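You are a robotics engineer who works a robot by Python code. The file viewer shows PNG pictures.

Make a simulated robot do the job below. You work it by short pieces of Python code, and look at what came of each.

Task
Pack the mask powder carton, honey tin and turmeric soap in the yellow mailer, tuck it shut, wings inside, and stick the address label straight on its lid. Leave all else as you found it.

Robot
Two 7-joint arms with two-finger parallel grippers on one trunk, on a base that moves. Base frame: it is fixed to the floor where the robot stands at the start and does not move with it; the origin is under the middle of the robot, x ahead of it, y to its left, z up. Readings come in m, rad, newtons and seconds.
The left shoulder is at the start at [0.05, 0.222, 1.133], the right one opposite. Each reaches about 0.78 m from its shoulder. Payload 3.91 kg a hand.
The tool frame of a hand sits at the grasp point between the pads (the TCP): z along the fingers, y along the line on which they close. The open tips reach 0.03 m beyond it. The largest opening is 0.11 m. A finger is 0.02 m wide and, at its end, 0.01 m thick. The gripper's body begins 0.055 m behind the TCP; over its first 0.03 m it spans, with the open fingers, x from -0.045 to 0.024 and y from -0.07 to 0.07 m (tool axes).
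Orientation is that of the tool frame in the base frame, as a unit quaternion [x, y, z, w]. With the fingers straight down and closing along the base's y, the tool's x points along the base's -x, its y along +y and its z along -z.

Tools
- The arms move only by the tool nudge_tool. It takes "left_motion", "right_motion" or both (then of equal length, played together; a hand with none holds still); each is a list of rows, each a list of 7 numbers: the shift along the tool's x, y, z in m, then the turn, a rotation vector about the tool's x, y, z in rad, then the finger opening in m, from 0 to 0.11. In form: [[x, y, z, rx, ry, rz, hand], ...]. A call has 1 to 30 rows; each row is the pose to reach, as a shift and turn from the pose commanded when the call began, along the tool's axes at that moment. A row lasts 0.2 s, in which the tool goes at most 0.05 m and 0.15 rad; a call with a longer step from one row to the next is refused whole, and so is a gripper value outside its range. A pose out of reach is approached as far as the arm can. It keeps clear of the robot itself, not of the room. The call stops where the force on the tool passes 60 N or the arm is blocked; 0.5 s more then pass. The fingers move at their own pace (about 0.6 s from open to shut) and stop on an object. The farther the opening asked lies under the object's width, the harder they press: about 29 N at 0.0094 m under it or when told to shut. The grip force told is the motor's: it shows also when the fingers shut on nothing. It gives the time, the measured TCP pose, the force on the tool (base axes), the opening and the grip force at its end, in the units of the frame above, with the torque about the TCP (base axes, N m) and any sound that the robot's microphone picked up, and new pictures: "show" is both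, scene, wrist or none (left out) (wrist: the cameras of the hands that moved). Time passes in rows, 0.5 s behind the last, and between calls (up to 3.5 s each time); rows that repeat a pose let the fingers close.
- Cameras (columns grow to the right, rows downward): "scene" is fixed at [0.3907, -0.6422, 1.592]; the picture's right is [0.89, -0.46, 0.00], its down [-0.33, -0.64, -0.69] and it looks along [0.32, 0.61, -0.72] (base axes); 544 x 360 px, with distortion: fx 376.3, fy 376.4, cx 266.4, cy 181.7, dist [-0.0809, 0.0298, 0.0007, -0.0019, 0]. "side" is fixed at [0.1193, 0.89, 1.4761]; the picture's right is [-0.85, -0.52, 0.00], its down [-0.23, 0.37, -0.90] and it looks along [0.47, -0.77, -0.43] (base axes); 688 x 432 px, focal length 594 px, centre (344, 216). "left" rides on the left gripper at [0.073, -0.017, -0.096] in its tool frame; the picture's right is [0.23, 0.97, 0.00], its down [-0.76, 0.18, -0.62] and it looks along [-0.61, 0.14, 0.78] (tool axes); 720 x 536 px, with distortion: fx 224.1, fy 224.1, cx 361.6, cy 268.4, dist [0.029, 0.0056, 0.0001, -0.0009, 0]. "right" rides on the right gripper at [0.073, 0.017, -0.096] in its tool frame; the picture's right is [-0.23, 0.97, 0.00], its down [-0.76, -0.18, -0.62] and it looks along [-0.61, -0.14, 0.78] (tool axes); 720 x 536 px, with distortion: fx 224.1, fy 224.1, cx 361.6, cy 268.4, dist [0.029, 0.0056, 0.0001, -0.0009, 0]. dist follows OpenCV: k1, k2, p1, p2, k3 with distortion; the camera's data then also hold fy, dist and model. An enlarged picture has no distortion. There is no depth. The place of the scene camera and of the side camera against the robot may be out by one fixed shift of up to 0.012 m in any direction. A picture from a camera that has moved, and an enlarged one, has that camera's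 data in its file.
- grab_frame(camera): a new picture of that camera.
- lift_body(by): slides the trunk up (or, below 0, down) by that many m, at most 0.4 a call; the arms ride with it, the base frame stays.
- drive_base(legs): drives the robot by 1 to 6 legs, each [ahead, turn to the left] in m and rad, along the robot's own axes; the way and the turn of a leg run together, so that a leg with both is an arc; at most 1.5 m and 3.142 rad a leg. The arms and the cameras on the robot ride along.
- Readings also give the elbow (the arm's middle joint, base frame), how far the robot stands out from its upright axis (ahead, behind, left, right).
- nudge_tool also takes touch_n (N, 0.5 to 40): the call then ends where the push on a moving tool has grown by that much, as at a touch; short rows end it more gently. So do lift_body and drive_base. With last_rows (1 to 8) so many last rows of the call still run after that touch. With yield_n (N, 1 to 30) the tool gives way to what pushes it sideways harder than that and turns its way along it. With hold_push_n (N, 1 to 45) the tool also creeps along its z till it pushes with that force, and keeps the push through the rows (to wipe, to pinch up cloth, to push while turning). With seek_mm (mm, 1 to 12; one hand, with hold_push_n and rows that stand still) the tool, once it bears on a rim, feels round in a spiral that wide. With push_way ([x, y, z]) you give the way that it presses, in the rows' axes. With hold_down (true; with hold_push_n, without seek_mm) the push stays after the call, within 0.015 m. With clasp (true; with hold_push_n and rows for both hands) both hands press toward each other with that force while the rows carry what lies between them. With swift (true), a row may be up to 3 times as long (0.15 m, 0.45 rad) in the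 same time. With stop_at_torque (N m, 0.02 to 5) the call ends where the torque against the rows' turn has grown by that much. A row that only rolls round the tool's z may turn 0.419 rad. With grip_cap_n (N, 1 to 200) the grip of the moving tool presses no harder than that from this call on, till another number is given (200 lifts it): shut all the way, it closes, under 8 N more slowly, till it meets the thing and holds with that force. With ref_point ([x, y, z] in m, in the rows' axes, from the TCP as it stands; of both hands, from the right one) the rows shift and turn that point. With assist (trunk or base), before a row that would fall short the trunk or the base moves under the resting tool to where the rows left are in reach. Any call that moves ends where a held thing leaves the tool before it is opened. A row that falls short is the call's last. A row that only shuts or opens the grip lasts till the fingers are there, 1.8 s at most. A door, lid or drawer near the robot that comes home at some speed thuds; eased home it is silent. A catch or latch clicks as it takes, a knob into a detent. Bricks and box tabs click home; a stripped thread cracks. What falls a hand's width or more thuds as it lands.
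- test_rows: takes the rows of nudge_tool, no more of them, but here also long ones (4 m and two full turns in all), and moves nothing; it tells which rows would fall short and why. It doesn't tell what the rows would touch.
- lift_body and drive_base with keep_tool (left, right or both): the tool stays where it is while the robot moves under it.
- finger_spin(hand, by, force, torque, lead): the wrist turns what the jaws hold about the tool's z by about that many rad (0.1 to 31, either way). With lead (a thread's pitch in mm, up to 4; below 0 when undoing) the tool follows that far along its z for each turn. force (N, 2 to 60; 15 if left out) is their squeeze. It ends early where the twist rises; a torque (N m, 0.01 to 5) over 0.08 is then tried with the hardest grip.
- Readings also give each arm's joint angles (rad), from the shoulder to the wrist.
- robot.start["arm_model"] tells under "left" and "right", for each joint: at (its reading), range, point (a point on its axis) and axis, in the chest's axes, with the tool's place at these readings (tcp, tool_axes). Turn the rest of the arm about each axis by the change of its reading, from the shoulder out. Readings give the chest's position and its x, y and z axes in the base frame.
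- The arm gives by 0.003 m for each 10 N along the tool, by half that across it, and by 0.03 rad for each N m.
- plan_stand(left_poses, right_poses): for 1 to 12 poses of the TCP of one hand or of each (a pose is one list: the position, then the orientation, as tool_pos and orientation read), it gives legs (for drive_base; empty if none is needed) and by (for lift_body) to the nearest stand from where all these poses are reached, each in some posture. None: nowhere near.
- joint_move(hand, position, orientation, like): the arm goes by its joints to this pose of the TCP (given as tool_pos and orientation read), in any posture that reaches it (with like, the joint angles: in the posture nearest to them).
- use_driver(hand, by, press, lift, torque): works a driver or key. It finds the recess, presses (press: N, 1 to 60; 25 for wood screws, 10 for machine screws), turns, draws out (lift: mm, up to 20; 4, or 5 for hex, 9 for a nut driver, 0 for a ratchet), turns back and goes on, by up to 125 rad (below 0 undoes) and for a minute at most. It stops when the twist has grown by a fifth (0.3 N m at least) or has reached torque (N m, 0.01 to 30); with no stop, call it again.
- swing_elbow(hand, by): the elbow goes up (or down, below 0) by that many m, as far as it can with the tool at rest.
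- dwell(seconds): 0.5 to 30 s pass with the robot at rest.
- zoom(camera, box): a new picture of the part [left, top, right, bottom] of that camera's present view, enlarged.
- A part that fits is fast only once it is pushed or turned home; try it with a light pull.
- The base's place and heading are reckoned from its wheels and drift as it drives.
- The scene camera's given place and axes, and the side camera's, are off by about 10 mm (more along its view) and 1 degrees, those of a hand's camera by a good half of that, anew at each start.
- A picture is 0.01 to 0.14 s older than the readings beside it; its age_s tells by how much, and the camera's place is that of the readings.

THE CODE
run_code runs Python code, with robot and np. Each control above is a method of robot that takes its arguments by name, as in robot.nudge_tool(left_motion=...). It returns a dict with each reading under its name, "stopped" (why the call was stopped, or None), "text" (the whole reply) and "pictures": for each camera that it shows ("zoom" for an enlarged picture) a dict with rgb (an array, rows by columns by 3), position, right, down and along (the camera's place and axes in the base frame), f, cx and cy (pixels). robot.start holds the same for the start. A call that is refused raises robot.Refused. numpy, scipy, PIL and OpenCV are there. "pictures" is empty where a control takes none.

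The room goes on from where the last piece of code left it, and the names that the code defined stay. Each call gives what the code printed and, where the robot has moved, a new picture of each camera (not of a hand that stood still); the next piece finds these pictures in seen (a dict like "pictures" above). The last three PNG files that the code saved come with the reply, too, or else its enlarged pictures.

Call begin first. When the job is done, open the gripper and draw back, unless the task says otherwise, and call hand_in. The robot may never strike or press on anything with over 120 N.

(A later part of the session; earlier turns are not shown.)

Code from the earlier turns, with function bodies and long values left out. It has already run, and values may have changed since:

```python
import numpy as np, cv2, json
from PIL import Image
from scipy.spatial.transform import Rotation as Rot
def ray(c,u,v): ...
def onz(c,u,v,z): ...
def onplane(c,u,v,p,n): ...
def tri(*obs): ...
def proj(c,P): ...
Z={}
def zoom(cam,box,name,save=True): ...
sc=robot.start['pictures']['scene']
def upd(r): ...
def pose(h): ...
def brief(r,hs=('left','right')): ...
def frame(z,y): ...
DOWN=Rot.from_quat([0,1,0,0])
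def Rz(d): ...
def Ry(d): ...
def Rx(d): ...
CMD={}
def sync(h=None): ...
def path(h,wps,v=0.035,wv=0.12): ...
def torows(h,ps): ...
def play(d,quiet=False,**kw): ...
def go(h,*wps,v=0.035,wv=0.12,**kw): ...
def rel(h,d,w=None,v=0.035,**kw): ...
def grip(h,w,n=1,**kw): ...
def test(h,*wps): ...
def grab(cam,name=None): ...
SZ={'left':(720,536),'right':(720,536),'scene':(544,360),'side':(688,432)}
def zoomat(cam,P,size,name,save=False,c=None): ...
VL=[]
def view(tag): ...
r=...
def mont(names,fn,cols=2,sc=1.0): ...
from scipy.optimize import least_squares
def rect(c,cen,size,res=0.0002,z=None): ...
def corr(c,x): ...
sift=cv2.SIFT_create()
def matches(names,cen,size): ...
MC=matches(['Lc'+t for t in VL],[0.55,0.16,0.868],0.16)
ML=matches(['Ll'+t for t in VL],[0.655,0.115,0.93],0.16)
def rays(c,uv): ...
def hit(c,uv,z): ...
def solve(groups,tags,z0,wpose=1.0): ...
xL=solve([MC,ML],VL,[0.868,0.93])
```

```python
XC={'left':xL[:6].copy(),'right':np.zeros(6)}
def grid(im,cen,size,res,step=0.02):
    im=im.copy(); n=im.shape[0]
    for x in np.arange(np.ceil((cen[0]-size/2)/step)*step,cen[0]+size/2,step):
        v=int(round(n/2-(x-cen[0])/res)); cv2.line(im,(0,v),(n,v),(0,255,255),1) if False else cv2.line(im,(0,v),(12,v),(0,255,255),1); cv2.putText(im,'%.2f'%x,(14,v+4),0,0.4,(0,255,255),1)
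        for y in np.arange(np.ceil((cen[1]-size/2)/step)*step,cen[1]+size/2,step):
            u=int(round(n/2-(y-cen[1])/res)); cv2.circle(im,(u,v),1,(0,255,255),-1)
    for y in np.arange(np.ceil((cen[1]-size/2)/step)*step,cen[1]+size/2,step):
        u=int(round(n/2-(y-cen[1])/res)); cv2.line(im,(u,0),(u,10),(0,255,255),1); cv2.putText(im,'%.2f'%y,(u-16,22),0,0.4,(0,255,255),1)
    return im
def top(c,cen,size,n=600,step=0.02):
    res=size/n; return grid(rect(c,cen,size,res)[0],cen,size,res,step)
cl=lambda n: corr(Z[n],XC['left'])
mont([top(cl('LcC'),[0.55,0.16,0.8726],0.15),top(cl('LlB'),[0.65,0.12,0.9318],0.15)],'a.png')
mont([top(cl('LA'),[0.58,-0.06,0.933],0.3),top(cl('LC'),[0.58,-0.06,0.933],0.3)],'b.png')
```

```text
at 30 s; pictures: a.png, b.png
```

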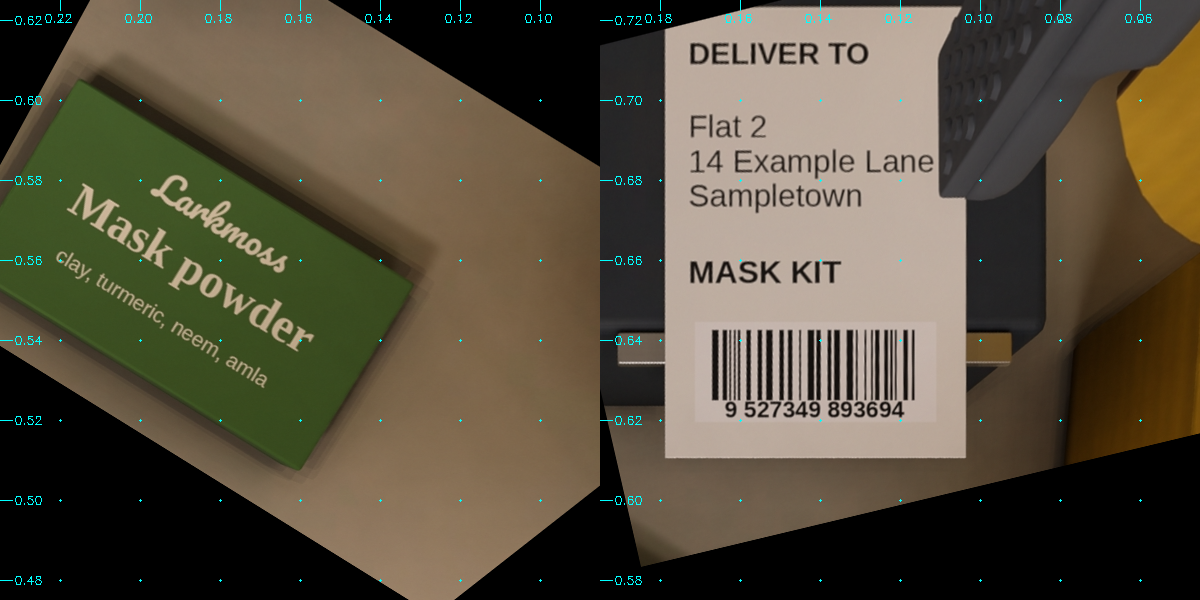

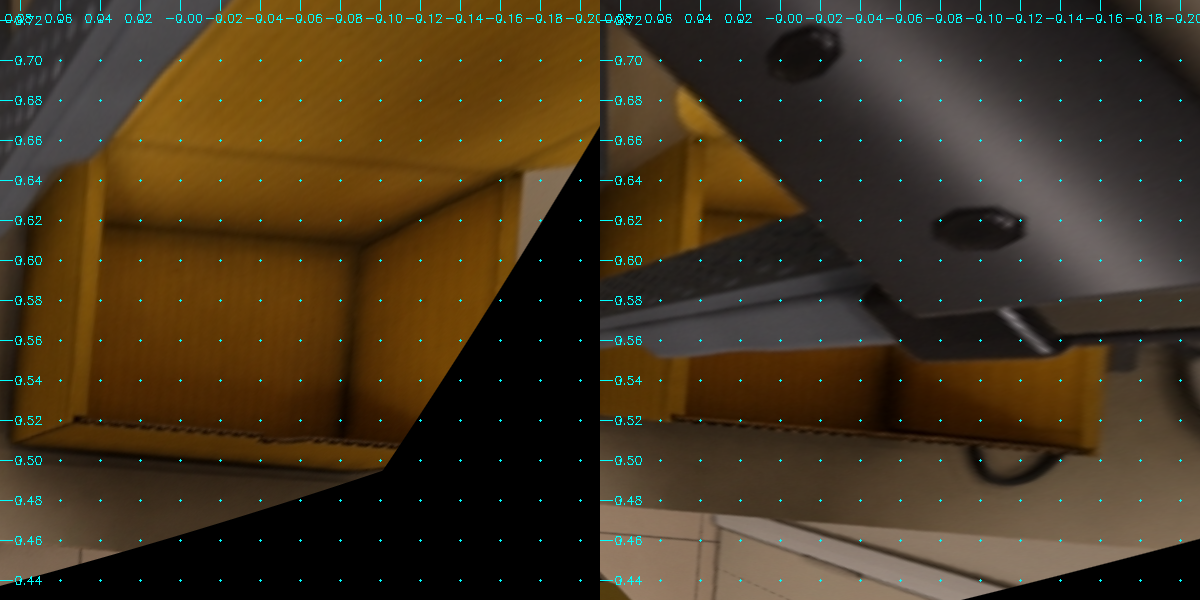

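```python
RC=Rz(58.3)*DOWN
pc=np.array([0.5565,0.1875,0])-0.012*np.array([0.531,0.847,0])
r=go('left',([0.53,0.19,1.04],Rz(100)*DOWN,0.075),(pc+[0,0,0.98],RC))
r=go('left',(pc+[0,0,0.925],RC),v=0.02)
c=grab('left','t'); mont([top(corr(c,XC['left']),[0.55,0.17,0.8726],0.18)],'a.png',1)
```

```text
t=33.6 stopped=None
 left p=[0.5522 0.1766 0.9804] q=[-0.487  0.873 -0.001  0.004] F=[-0.1, -0.2, 0.0] M=[0.01, 0.02, -0.04] w=0.0750 g=0.0
t=34.7 stopped=None
 left p=[0.5514 0.177  0.9244] q=[-0.488  0.873  0.     0.003] F=[-0.1, -0.4, 0.4] M=[0.02, 0.02, -0.02] w=0.0750 g=0.0
at 35 s; pictures: scene, left, side, a.png
```

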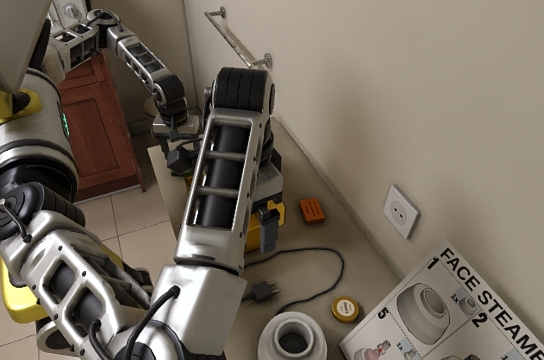

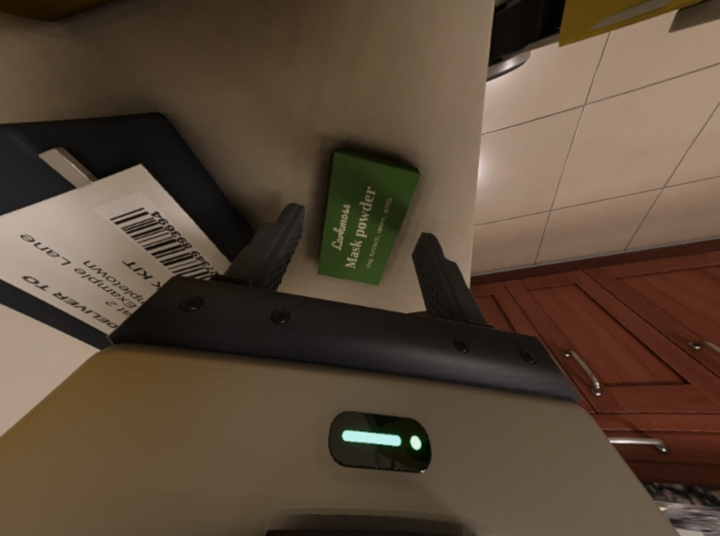

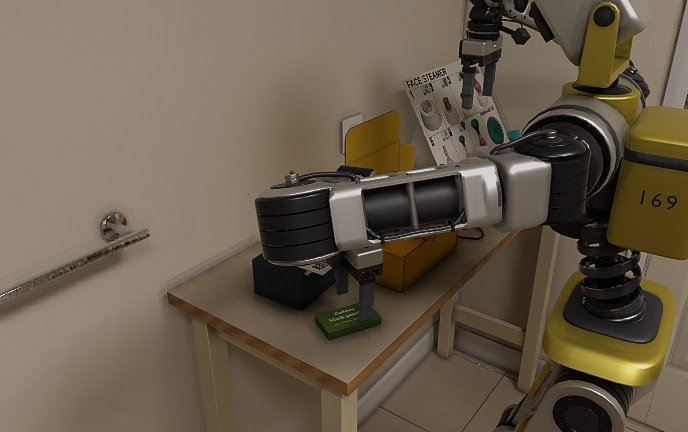

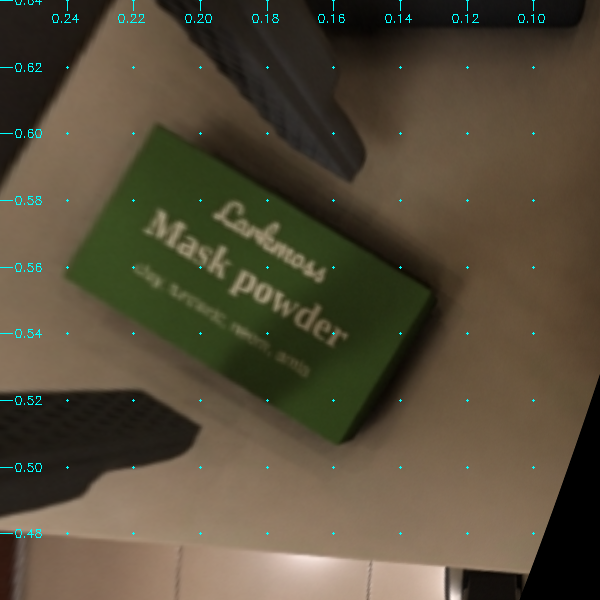

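```python
c=zoomat('left',CMD['left'][0]+[0,0,-0.05],0.15,'LcF')
r=go('left',(pc+[-0.001,0,0.895],RC),v=0.01)
r=go('left',(pc+[-0.001,0,0.872],RC),v=0.002,touch_n=3)
print(r['text'])
```

```text
t=35.9 stopped=None
 left p=[0.55   0.1774 0.8928] q=[-0.488  0.873  0.     0.003] F=[-0.7, -0.9, 0.3] M=[-0.02, 0.02, 0.03] w=0.0750 g=0.0
t=37.3 stopped=stopped in row 4 (left hand): the force on the tool changed by as much as was asked; the commanded pose now lies on the row's line, as far along as the tool got
 left p=[0.5496 0.1771 0.8903] q=[-0.488  0.873  0.     0.003] F=[0.0, -0.1, -0.1] M=[-0.02, 0.0, 0.0] w=0.0750 g=0.1
clock: 37.3
left_tool_pos: [0.5496, 0.1771, 0.8903]
left_orientation: [-0.488, 0.873, 0.0, 0.003]
left_ft_force: [0.0, -0.1, -0.1]
left_moment: [-0.02, 0.0, 0.0]
left_gripper_width: 0.075
left_grasp_force: 0.1
left_joint angles: [1.429, 0.859, -1.878, 2.128, -1.883, 1.276, -0.796]
left_elbow: [0.4634, 0.4352, 1.1705]
right_tool_pos: [0.5336, -0.2976, 1.1708]
right_orientation: [-0.002, 1.0, 0.0, 0.0]
right_ft_force: [0.0, -0.5, 0.0]
right_moment: [0.01, -0.01, 0.0]
right_gripper_width: 0.11
right_grasp_force: 0.0
right_joint angles: [1.977, 1.272, -1.44, 2.11, -1.182, 1.943, -2.22]
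right_elbow: [0.3583, -0.4996, 1.2512]
left joints allow a turn about the tool's z of: [2.269, -3.84]
trunk travel left (down, up): [-0.447, 0.035]
robot x, y, heading: [0.2092, 0.0003, 0.004]
stands out: [0.401, 0.293, 0.501, 0.565]
chest position: [0.2088, 0.0005, 1.2061]
chest axes: [[1.0, 0.0034, 0.0001], [-0.0034, 1.0, 0.0], [-0.0001, 0.0, 1.0]]
stopped in row 4 (left hand): the force on the tool changed by as much as was asked; the commanded pose now lies on the row's line, as far along as the tool got
at 37 s; pictures: scene, left, side, 054_zoom.png
```

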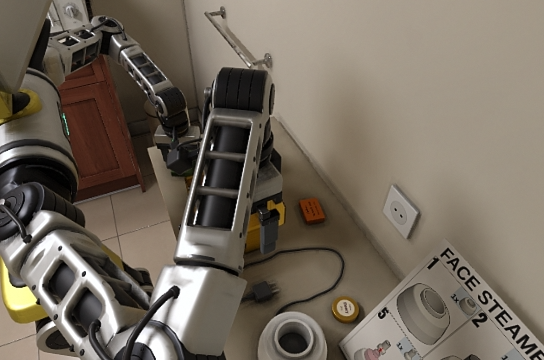

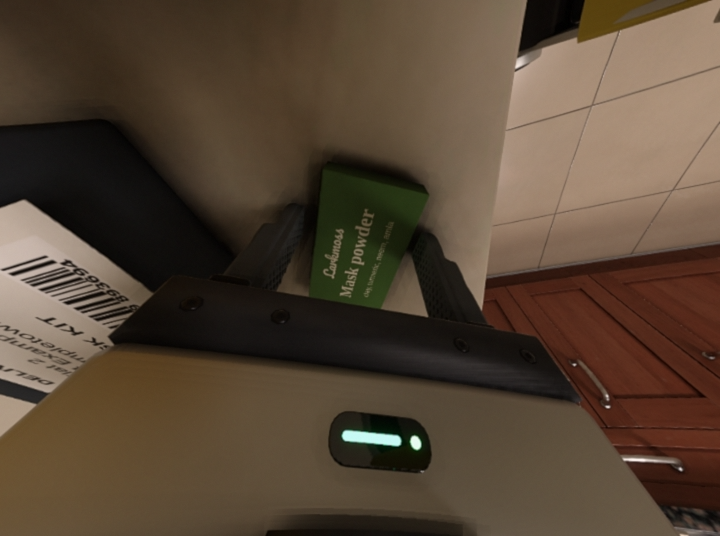

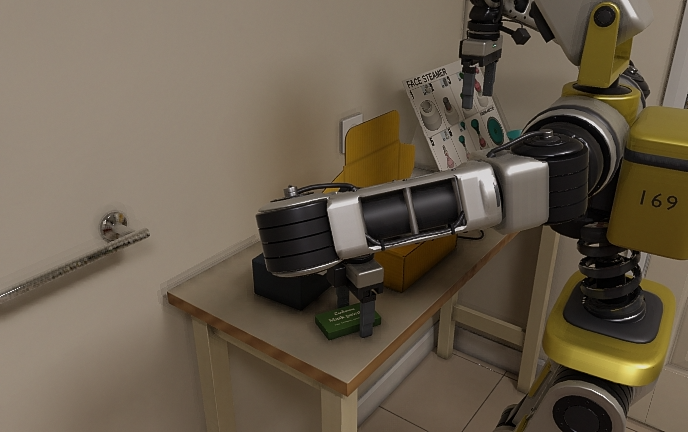

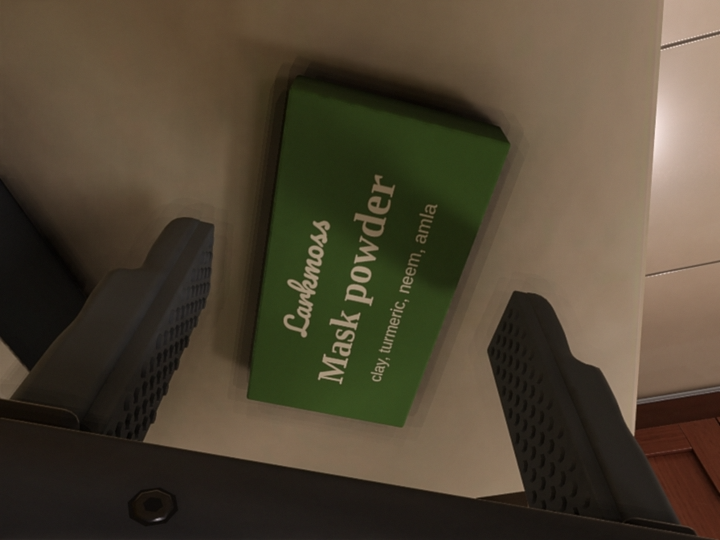

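```python
r=rel('left',[0,0,-0.006],v=0.0007,touch_n=5)
r=robot.dwell(seconds=0.5);upd(r);print(r['left_mean force'],r['left_moment'],r['left_tool_pos'])
zoom('side',[300,260,410,350],'a')
```

```text
t=38.8 stopped=stopped in row 5 (left hand): the force on the tool changed by as much as was asked; the commanded pose now lies on the row's line, as far along as the tool got
 left p=[0.5491 0.1766 0.8895] q=[-0.488  0.873  0.     0.003] F=[-0.6, 0.2, 1.1] M=[0.0, 0.05, -0.01] w=0.0750 g=0.1
[-0.27, -0.43, 0.06] [0.0, 0.0, 0.03] [0.5483, 0.1779, 0.8898]
at 39 s; pictures: scene, side, a.png
```

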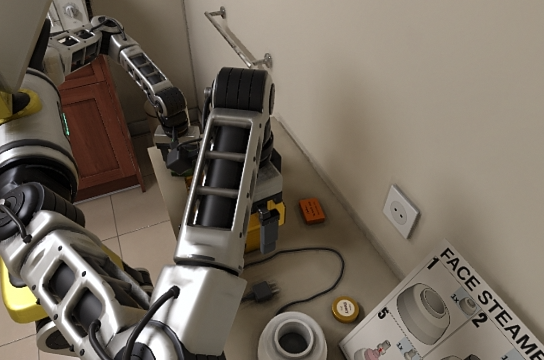

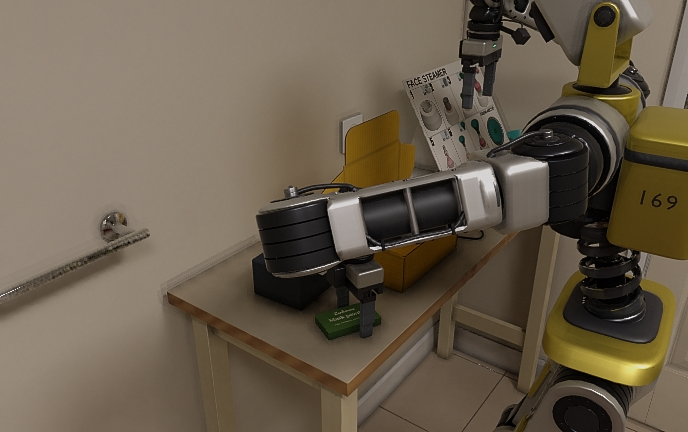

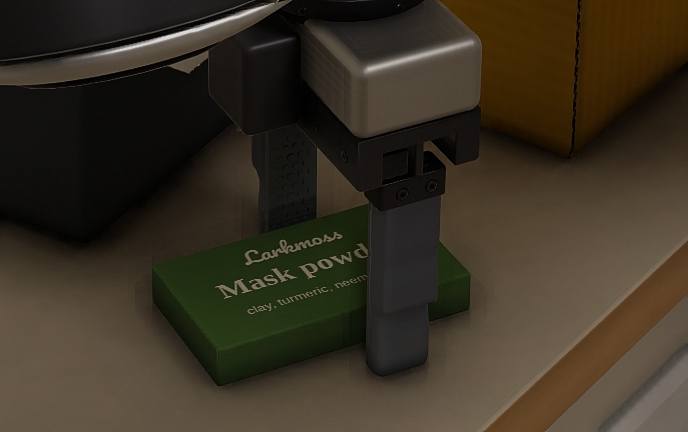

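```python
TZ=0.8595
sync('left')
r=go('left',([0.550,0.177,0.892],RC))
r=grip('left',0.0,grip_cap_n=15)
r=grip('left',0.0,2)
r=go('left',([0.545,0.177,0.93],RC),v=0.012)
r=go('left',([0.535,0.177,1.0],RC),v=0.02)
VL.append('F'); MC=matches(['Lc'+t for t in VL],[0.55,0.16,0.875],0.16)
```

```text
t=39.9 stopped=None
 left p=[0.5506 0.1772 0.8921] q=[-0.488  0.873 -0.003 -0.001] F=[0.0, 0.1, 0.0] M=[0.02, -0.02, 0.0] w=0.0750 g=0.0
t=41.2 stopped=None
 left p=[0.5509 0.1771 0.8923] q=[-0.488  0.873  0.001 -0.004] F=[0.8, -0.2, -0.5] M=[0.0, 0.01, 0.05] w=0.0553 g=13.2
t=41.7 stopped=None
 left p=[0.5509 0.1771 0.8923] q=[-0.488  0.873  0.001 -0.004] F=[-0.4, 0.8, 0.2] M=[0.01, 0.01, 0.0] w=0.0553 g=13.3
t=42.9 stopped=None
 left p=[0.5473 0.1759 0.9305] q=[-0.488  0.873  0.001 -0.004] F=[-0.3, 0.2, -0.7] M=[0.01, -0.01, 0.0] w=0.0553 g=13.7
t=44.2 stopped=None
 left p=[0.5378 0.1766 1.0001] q=[-0.488  0.873  0.001 -0.004] F=[0.5, 1.1, -0.7] M=[-0.03, 0.01, 0.0] w=0.0553 g=13.2
LcA LcB 302 [-1.9  1. ]
LcA LcC 311 [0.6 4.3]
LcA LcD 294 [-3.7  1.3]
LcA LcE 325 [-7.2  4.1]
LcA LcF 212 [-6.6  1.1]
LcB LcC 327 [2.5 3.3]
LcB LcD 275 [-1.9  0.3]
LcB LcE 353 [-5.3  3.2]
LcB LcF 216 [-4.7  0.1]
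LcC LcD 286 [-4.4 -3. ]
LcC LcE 327 [-7.8 -0.1]
LcC LcF 200 [-7.2 -3.1]
LcD LcE 308 [-3.5  2.8]
LcD LcF 206 [-2.8 -0.2]
LcE LcF 220 [ 0.6 -3. ]
at 44 s; pictures: scene, left, side
```

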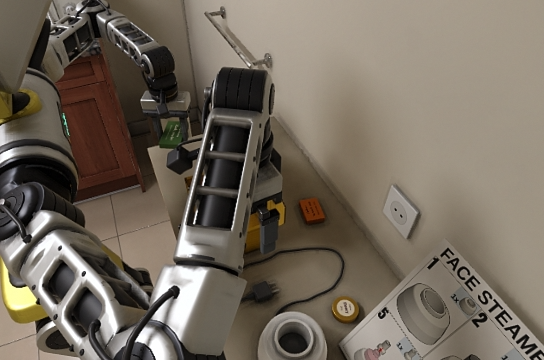

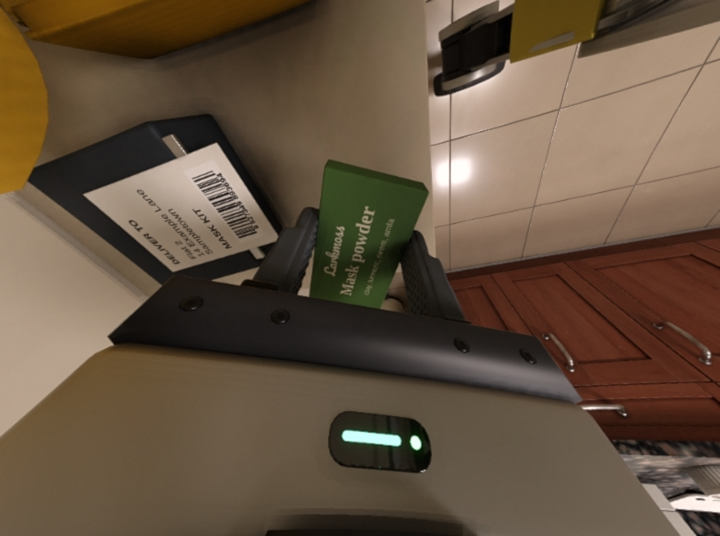

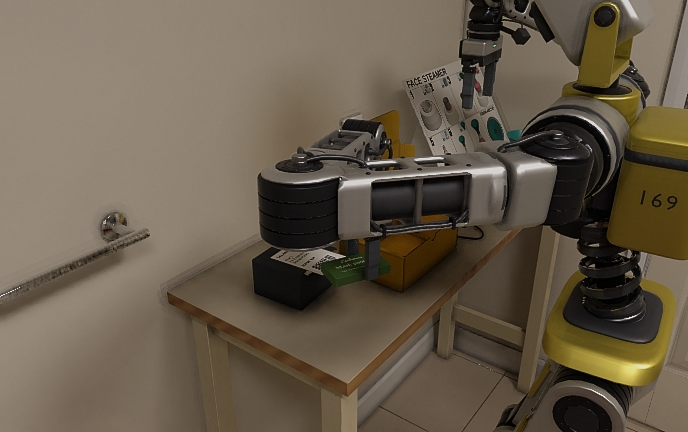

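```python
def solve(groups,tags,z0,zsd,wpose=1.0):
    def res(x):
        out=[x[:3]/0.004,x[3:6]/0.01,(x[6:6+len(groups)]-z0)/np.array(zsd)]; pv=x[6+len(groups):].reshape(-1,6)
        out+= [pv[:,:3].ravel()/0.0007*wpose,pv[:,3:].ravel()/0.002*wpose]
        for g,M in enumerate(groups):
            for a,b,A,B in M:
                ca=corr(Z[a],x[:6]+pv[tags.index(a[-1])]);cb=corr(Z[b],x[:6]+pv[tags.index(b[-1])])
                out.append((hit(ca,A,x[6+g])-hit(cb,B,x[6+g]))[:,:2].ravel()/0.0003)
        return np.concatenate(out)
    s=least_squares(res,np.r_[np.zeros(6),z0,np.zeros(6*len(tags))],x_scale=0.001)
    cov=np.linalg.inv(s.jac.T@s.jac)
    print('x',s.x[:6+len(groups)],'sd',np.sqrt(np.diag(cov))[:6+len(groups)],'rms',np.sqrt(np.mean(s.fun**2)));print(s.x[6+len(groups):].reshape(-1,6))
    return s.x
xL=solve([MC,ML],VL,np.array([0.8765,0.935]),[0.001,0.02]); XC['left']=xL[:6].copy()
RB=Rz(-4.8)*DOWN
r=go('left',([0.52,0.15,1.02],RB),([0.545,-0.02,1.02],RB),v=0.03)
robot.dwell(seconds=0.5)
c=grab('left','G'); zz=zoom('left',[60,0,560,372],'Gz',False)
mont([top(cl('Gz'),[0.58,-0.06,0.939],0.28,800)],'a.png',1)
```

```text
x [ 0.0023  0.0041 -0.0032  0.0002 -0.0158 -0.0075  0.8762  0.9356] sd [0.0005 0.0009 0.0013 0.0014 0.0045 0.0056 0.001  0.001 ] rms 0.19555431429204023
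[[ 0.0003  0.0003 -0.0001 -0.0006  0.0003  0.0007]
 [ 0.0004  0.0003  0.0004 -0.0013  0.001   0.0004]
 [-0.0004 -0.0003  0.0002  0.0007 -0.0005 -0.0017]
 [ 0.0003 -0.0003 -0.0005  0.0011  0.0011  0.0004]
 [-0.0001 -0.0002  0.0005  0.0007 -0.0019 -0.    ]
 [-0.0005  0.0003 -0.0006 -0.0005 -0.0006 -0.0001]]
t=47.9 stopped=None
 left p=[ 0.5456 -0.0212  1.0213] q=[ 0.039  0.999 -0.001 -0.002] F=[-0.6, 0.7, -0.4] M=[-0.02, 0.0, -0.03] w=0.0553 g=13.4
at 48 s; pictures: scene, left, side, a.png
```

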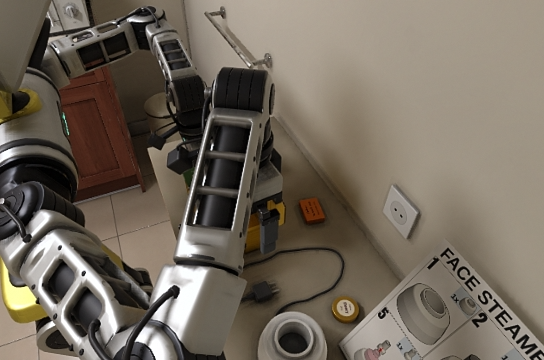

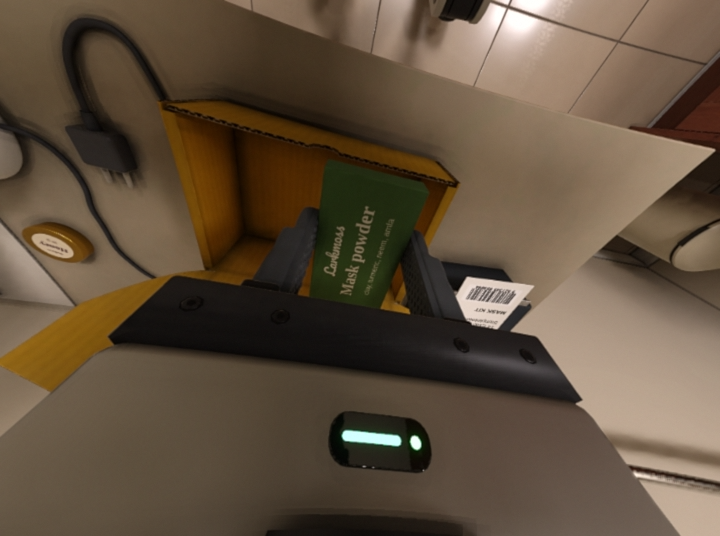

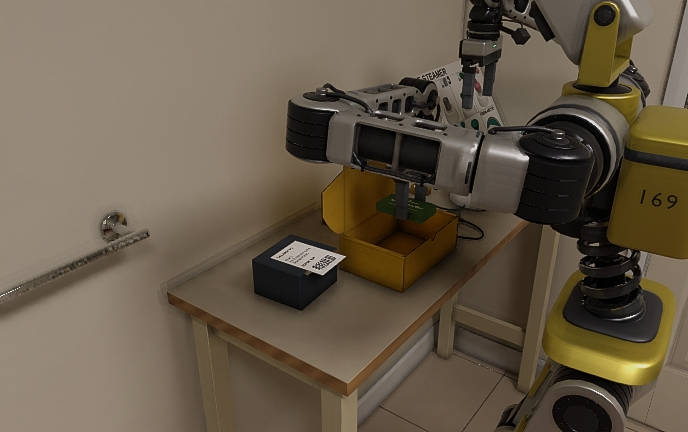

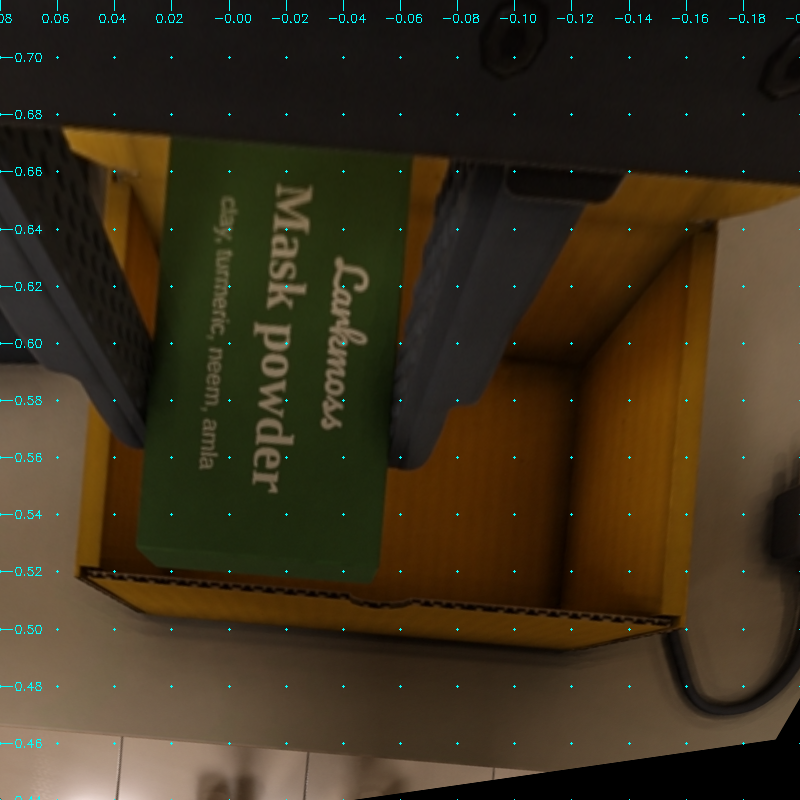

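```python
BO=np.array([0.509,-0.052,0]); BY=-4.8
def B(u,v,z): return BO+Rz(BY).apply([u,v,0])+[0,0,z]
def toB(p): 
    q=Rz(-BY).apply(np.array(p)-BO); return q
r=go('left',(B(0.069,0.033,1.0),RB),v=0.02)
r=go('left',(B(0.069,0.033,0.91),RB),v=0.006,touch_n=5)
r=go('left',(B(0.069,0.033,0.888),RB),v=0.002,touch_n=3)
print(toB(pose('left')[0]))
```

```text
t=49.3 stopped=None
 left p=[ 0.5827 -0.0259  0.9988] q=[ 0.039  0.999 -0.002 -0.002] F=[0.0, -0.7, -0.8] M=[0.0, 0.01, 0.01] w=0.0553 g=13.1
t=53.3 stopped=None
 left p=[ 0.5798 -0.0244  0.9107] q=[ 0.043  0.999 -0.002 -0.001] F=[-0.1, 0.5, 0.0] M=[0.01, 0.01, 0.01] w=0.0553 g=13.5
t=55.9 stopped=stopped in row 10 (left hand): the force on the tool changed by as much as was asked; the commanded pose now lies on the row's line, as far along as the tool got
 left p=[ 0.5814 -0.0246  0.8954] q=[ 0.044  0.999 -0.002 -0.002] F=[-0.9, -0.2, 0.7] M=[0.04, 0.07, 0.02] w=0.0553 g=13.7
[0.0699 0.0334 0.8954]
at 56 s; pictures: scene, left, side
```

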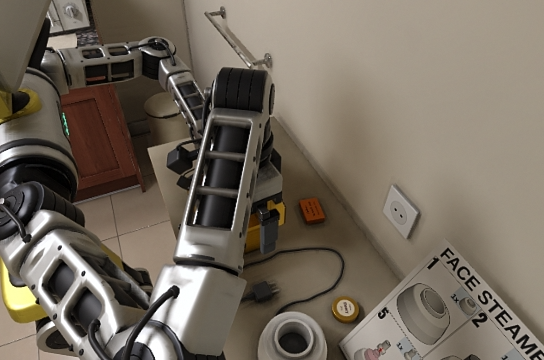

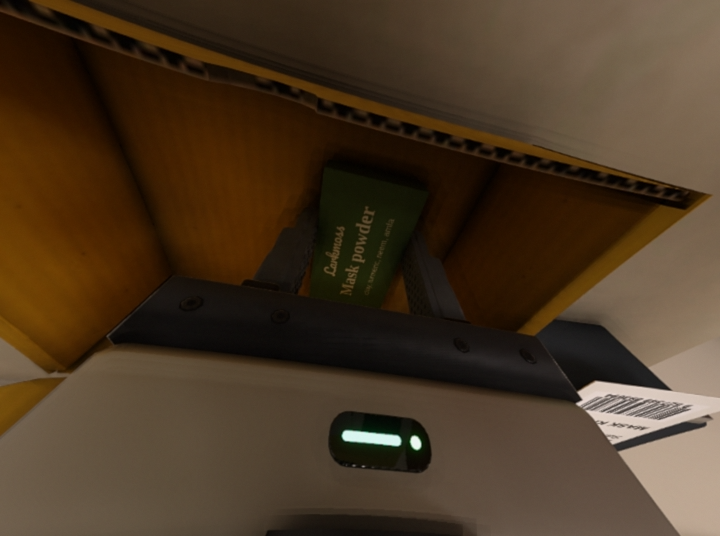

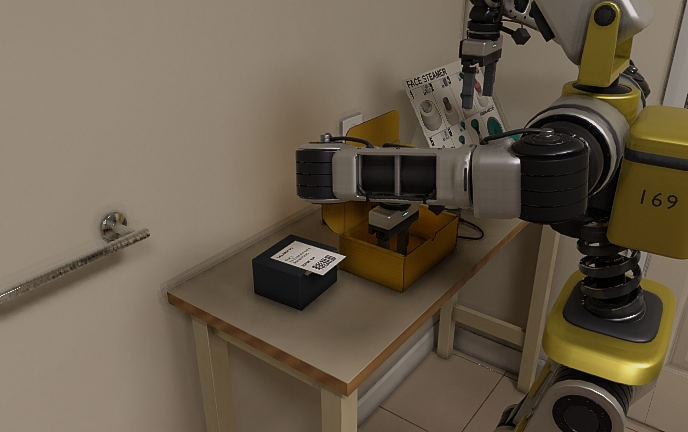

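```python
r=grip('left',0.069)
r=go('left',(B(0.069,0.033,1.0),RB),v=0.015)
r=go('left',(B(0.03,0.033,1.06),RB),([0.50,0.24,1.08],DOWN))
r=go('right',([0.63,-0.36,1.10],DOWN))
robot.dwell(seconds=0.5)
print(r['right_joint angles'],r['right_elbow'])
c=grab('right','RA')
zoomat('right',[0.69,-0.39,0.877],0.10,'RtA',c=c);zoomat('right',[0.765,-0.14,0.877],0.10,'RsA',c=c)
mont(['RtA','RsA'],'a.png')
```

```text
t=56.5 stopped=None
 left p=[ 0.5821 -0.0275  0.8953] q=[ 0.044  0.999 -0.002 -0.002] F=[0.1, 0.2, 0.3] M=[-0.03, -0.02, -0.03] w=0.0693 g=0.1
t=58.3 stopped=None
 left p=[ 0.5814 -0.028   0.9984] q=[0.039 0.999 0.002 0.   ] F=[-0.9, -0.7, 0.7] M=[-0.01, 0.03, -0.01] w=0.0693 g=0.0
t=61.0 stopped=None
 left p=[0.5002 0.2373 1.0811] q=[-0.002  1.    -0.004  0.002] F=[0.5, 0.7, 0.0] M=[-0.01, 0.02, 0.02] w=0.0693 g=0.0
t=62.2 stopped=None
 right p=[ 0.6294 -0.3608  1.1016] q=[-0.002  1.     0.001 -0.001] F=[-0.2, -0.4, -0.6] M=[-0.01, -0.03, 0.01] w=0.1100 g=0.2
[1.763, 1.222, -1.536, 1.761, -1.461, 1.772, -2.59] [0.3817, -0.4928, 1.2331]
at 63 s; pictures: scene, right, left, side, a.png
```

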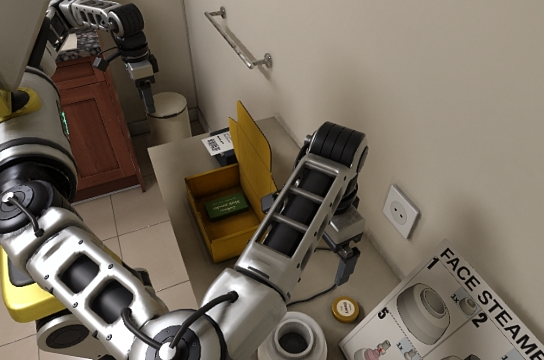

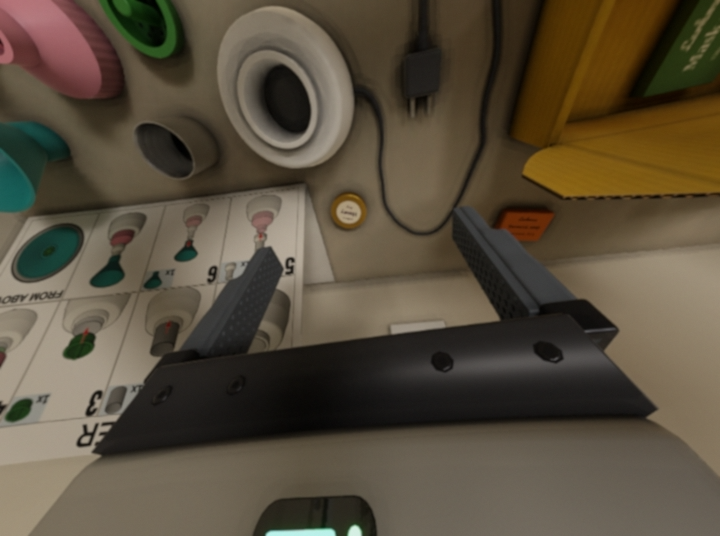

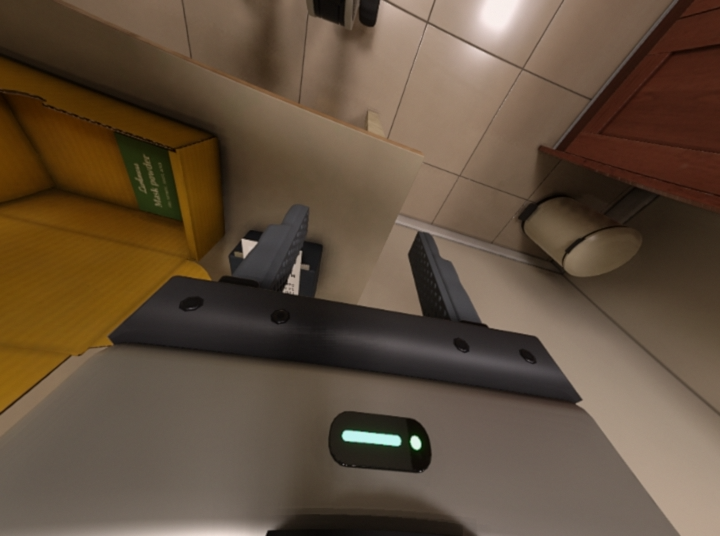

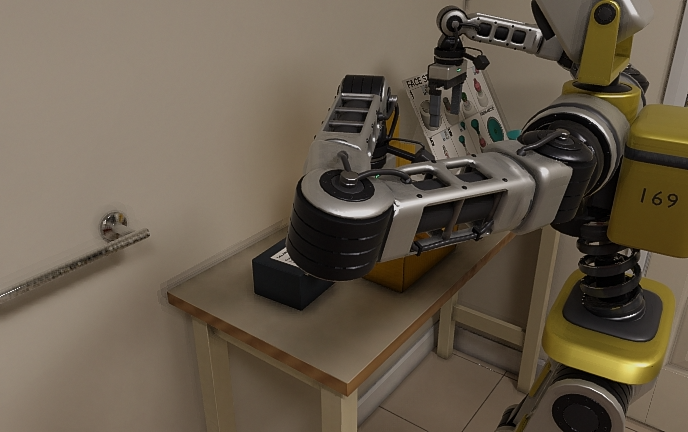

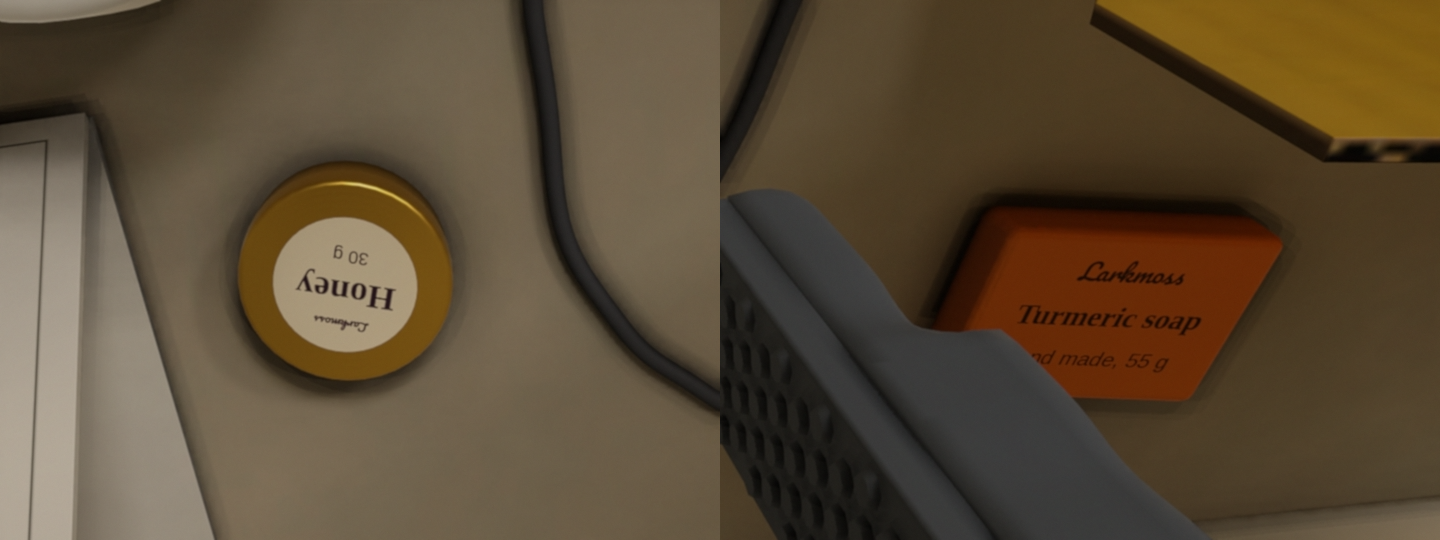

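```python
VR=['A']
for tag,p,a in [('B',[0.72,-0.33,1.08],10),('C',[0.70,-0.34,1.08],-60),('D',[0.65,-0.35,1.08],-150),('E',[0.68,-0.35,1.0],-20)]:
    if tag=='E': go('right',([0.67,-0.35,1.08],Rz(-20)*DOWN),quiet=True)
    r=go('right',(p,Rz(a)*DOWN,0.11)); robot.dwell(seconds=0.5)
    c=grab('right','R'+tag); zoomat('right',[0.69,-0.39,0.877],0.10,'Rt'+tag,c=c);zoomat('right',[0.765,-0.14,0.877],0.10,'Rs'+tag,c=c);VR.append(tag)
mont(['Rt'+t for t in VR]+['Rs'+t for t in VR],'a.png',5,0.45)
MT=matches(['Rt'+t for t in VR],[0.69,-0.39,0.879],0.08); MS=matches(['Rs'+t for t in 'AB'],[0.765,-0.14,0.88],0.09)
```

```text
t=63.7 stopped=None
 right p=[ 0.7183 -0.3296  1.0793] q=[-0.089  0.996 -0.001 -0.002] F=[-0.9, 0.4, 1.0] M=[-0.01, 0.04, -0.03] w=0.1100 g=0.0
t=66.7 stopped=None
 right p=[ 0.6991 -0.3412  1.0807] q=[ 0.502  0.865 -0.002  0.001] F=[-0.1, 0.0, 0.3] M=[0.02, 0.02, -0.03] w=0.1100 g=0.0
t=70.4 stopped=None
 right p=[ 0.6484 -0.3497  1.0799] q=[0.966 0.26  0.003 0.002] F=[0.1, 1.5, 1.0] M=[-0.01, -0.01, 0.04] w=0.1100 g=0.1
t=76.1 stopped=None
 right p=[ 0.6816 -0.3527  1.0004] q=[ 0.174  0.985  0.001 -0.003] F=[0.2, -0.4, -0.2] M=[0.02, 0.01, 0.0] w=0.1100 g=0.1
RtA RtB 71 [-2.2 -0.9]
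RtA RtC 76 [-1.1 -1. ]
RtA RtD 66 [-0.3  0.6]
RtA RtE 64 [-1.7  0.6]
RtB RtC 75 [ 1.1 -0. ]
RtB RtD 92 [1.9 1.6]
RtB RtE 87 [0.5 1.5]
RtC RtD 77 [0.8 1.6]
RtC RtE 70 [-0.6  1.5]
RtD RtE 83 [-1.4 -0.1]
RsA RsB 49 [-2.9 -1.4]
at 77 s; pictures: scene, right, side, a.png
```

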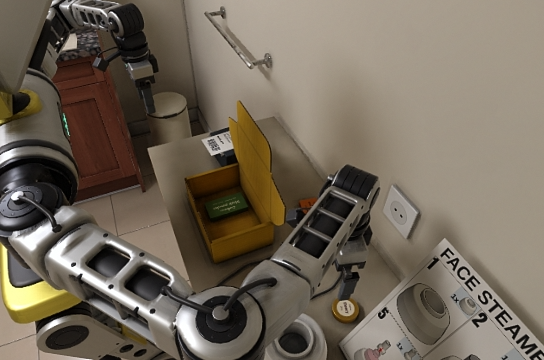

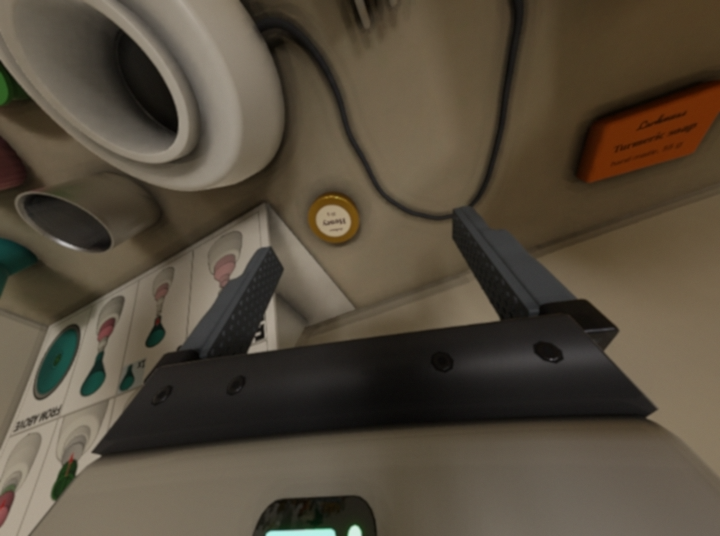

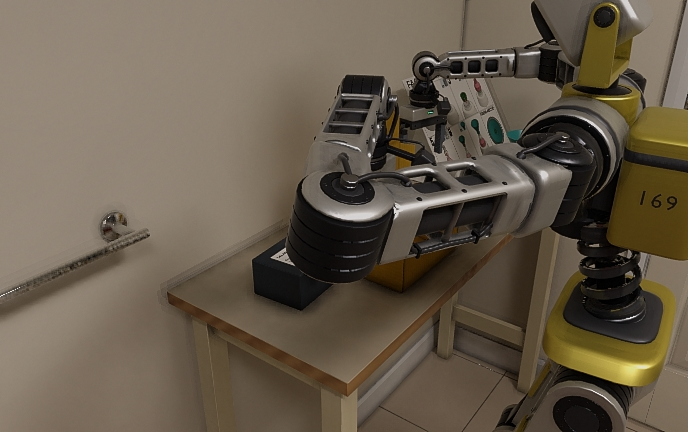

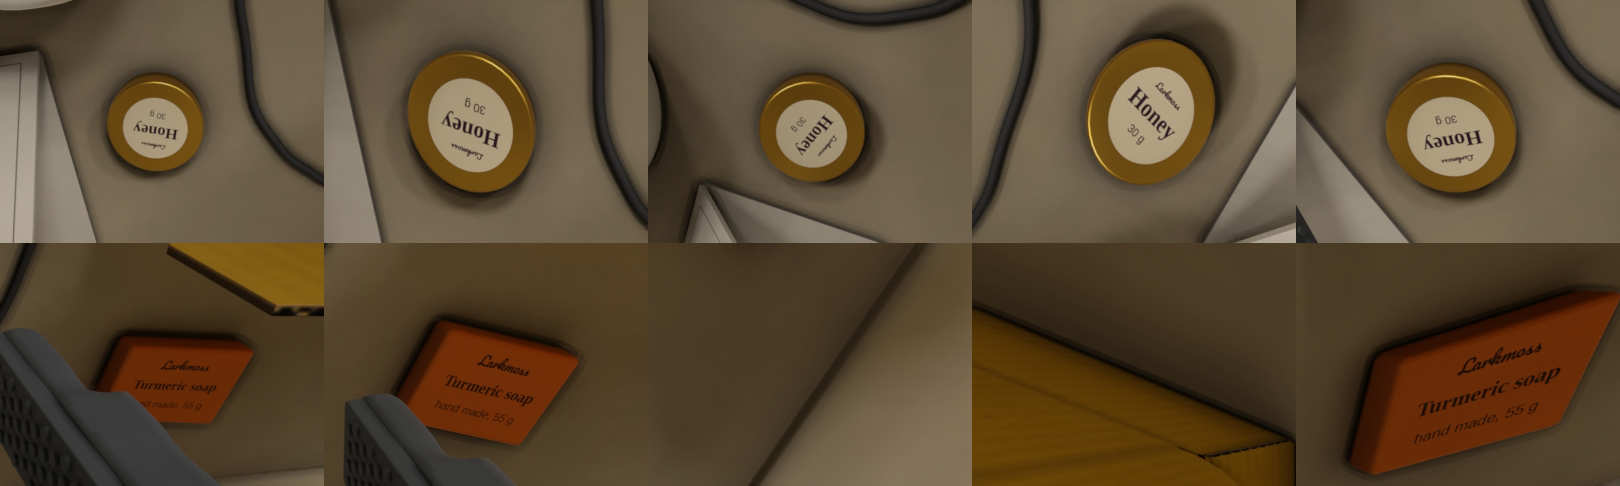

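```python
MS=matches(['Rs'+t for t in 'ABE'],[0.765,-0.14,0.88],0.09)
xR=solve([MT,MS],VR,np.array([0.877,0.88]),[0.003,0.003]); XC['right']=xR[:6].copy()
cr=lambda n: corr(Z[n],XC['right'])
mont([top(cr('RtE'),[0.69,-0.39,xR[6]],0.12,500),top(cr('RsE'),[0.765,-0.14,xR[7]],0.12,500),top(cr('RsB'),[0.765,-0.14,xR[7]],0.12,500)],'a.png',3)
mont([top(cr('RA'),[0.68,-0.36,TZ],0.44,800,0.04)],'b.png',1)
print('card bottom',tri((cr('RA'),304,183),(cr('RE'),265,203)))
print('card top via scene',tri((cr('RA'),283,428),(sc,445,238)))
```

```text
RsA RsB 49 [-2.9 -1.4]
RsA RsE 46 [-0.6  1.2]
RsB RsE 73 [2.4 2.6]
x [ 0.002  -0.0025  0.002  -0.0056 -0.0065  0.002   0.8788  0.88  ] sd [0.0013 0.0017 0.0022 0.0038 0.0056 0.0068 0.0021 0.0022] rms 0.17906675713503883
[[-0.0003 -0.0001  0.0003  0.0001 -0.0014 -0.0002]
 [ 0.0003  0.0004 -0.0001 -0.0008  0.0007  0.0001]
 [ 0.0003 -0.     -0.0004 -0.      0.0006  0.0005]
 [ 0.0001 -0.0002  0.0005 -0.0001  0.0001 -0.0003]
 [-0.0004 -0.0002 -0.0002  0.0007 -0.0001 -0.0001]]
card bottom (array([ 0.6414, -0.4477,  0.8645]), [0.0005, 0.0005])
card top via scene (array([ 0.7895, -0.4743,  1.1189]), [0.0003, 0.0003])
at 77 s; pictures: a.png, b.png
```

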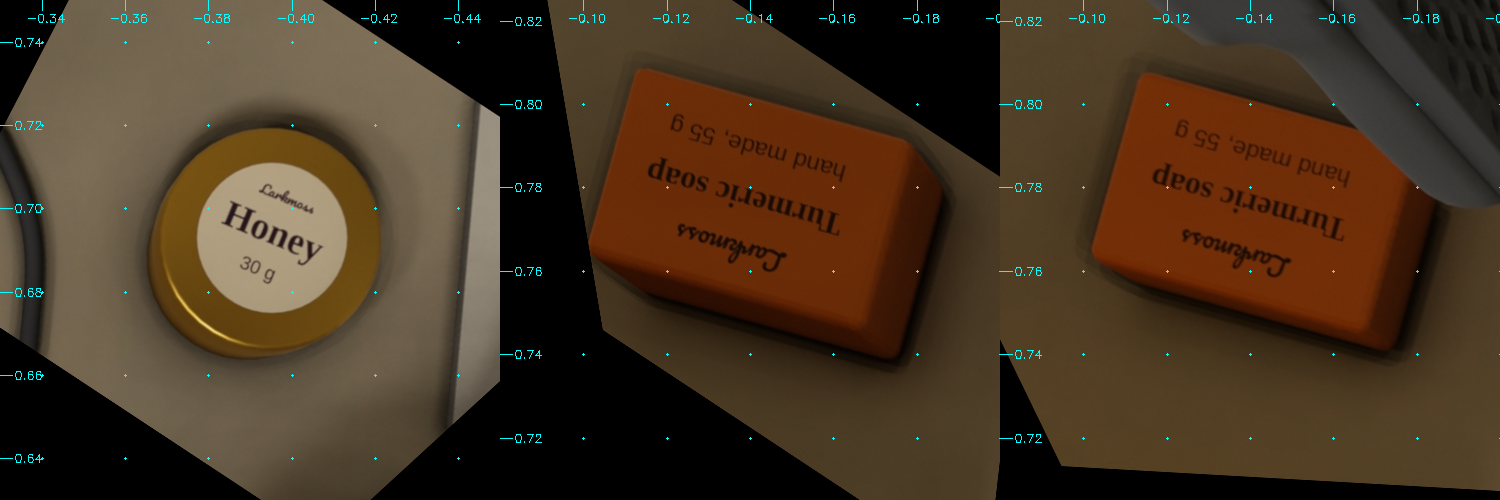

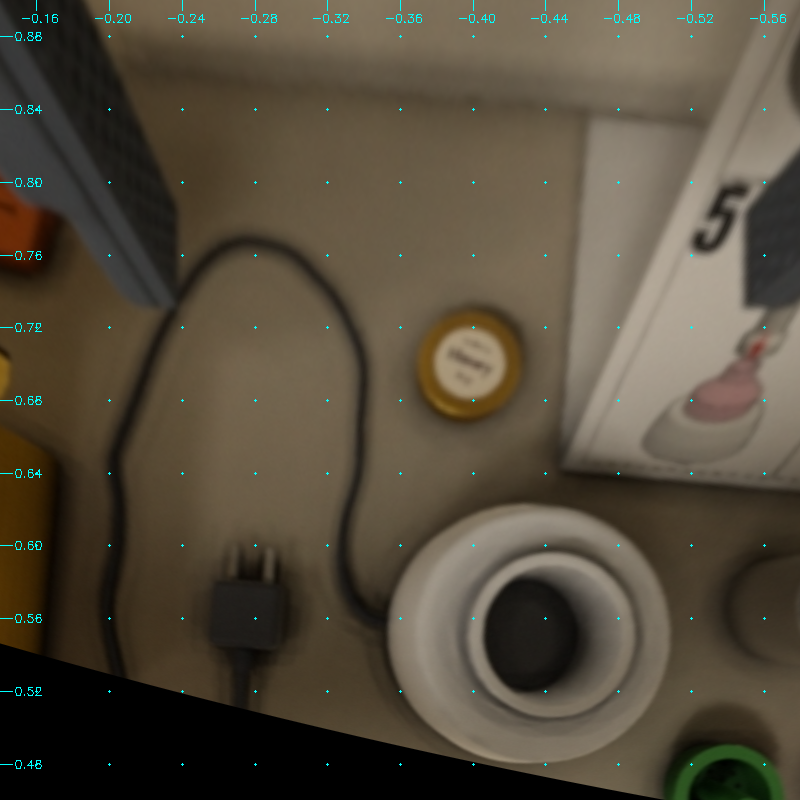

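```python
def intool(c,h,u,v,x=0.01):
    p,Rr=c['pose']; P=onplane(c,u,v,p+Rr.apply([x,0,0]),Rr.apply([1,0,0])); return Rr.inv().apply(P-p)
c=cl('LcF')
for uv in [(213,224),(180,218),(143,268),(108,270),(15,398),(115,437),(76,412)]: print(uv,intool(c,'left',*uv))
for uv in [(514,292),(545,298),(572,360),(600,368),(668,522),(622,520)]: print(uv,intool(c,'left',*uv))
def lean(yaw,t): return Rz(yaw)*Ry(-t)*DOWN   # t>0: wrist goes toward the camera side
print(lean(0,15).apply([0,0,1]))
RT=lean(-95,14); pt=np.array([0.693,-0.395,TZ+0.0095])
def tcp_for(pad,Rr,d): return np.array(pad)-Rr.apply([0,0,d])
print(tcp_for(pt,RT,0.021))
test('right',([0.69,-0.35,1.0],RT),(tcp_for(pt,RT,0.021),RT))
r=go('right',([0.695,-0.36,1.03],Rz(-60)*DOWN,0.075),([0.695,-0.37,1.0],RT),(tcp_for(pt,RT,0.07),RT),v=0.02)
print(r['right_elbow'])
c=grab('right','t');mont([top(cr('t'),[0.69,-0.39,0.8788],0.16)],'a.png',1)
```

```text
(213, 224) [ 0.01   -0.037   0.0297]
(180, 218) [ 0.01   -0.0445  0.029 ]
(143, 268) [ 0.01   -0.0452  0.0035]
(108, 270) [ 0.01   -0.0508  0.0002]
(15, 398) [ 0.01   -0.0501 -0.0382]
(115, 437) [ 0.01   -0.035  -0.0423]
(76, 412) [ 0.01   -0.0415 -0.0388]
(514, 292) [0.01   0.0386 0.0287]
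(545, 298) [0.01   0.047  0.0291]
(572, 360) [0.01   0.0466 0.0023]
(600, 368) [0.01   0.0529 0.0014]
(668, 522) [ 0.01    0.0506 -0.0404]
(622, 520) [ 0.01    0.0421 -0.0417]
[ 0.2588  0.     -0.9659]
[ 0.6934 -0.3899  0.8894]
every row is in reach
t=80.2 stopped=None
 right p=[ 0.6937 -0.3784  0.9376] q=[ 0.731  0.671 -0.092  0.083] F=[-0.1, 0.7, 0.0] M=[-0.02, -0.03, -0.03] w=0.0750 g=0.1
[0.4454, -0.4514, 1.1949]
at 80 s; pictures: scene, right, side, a.png
```

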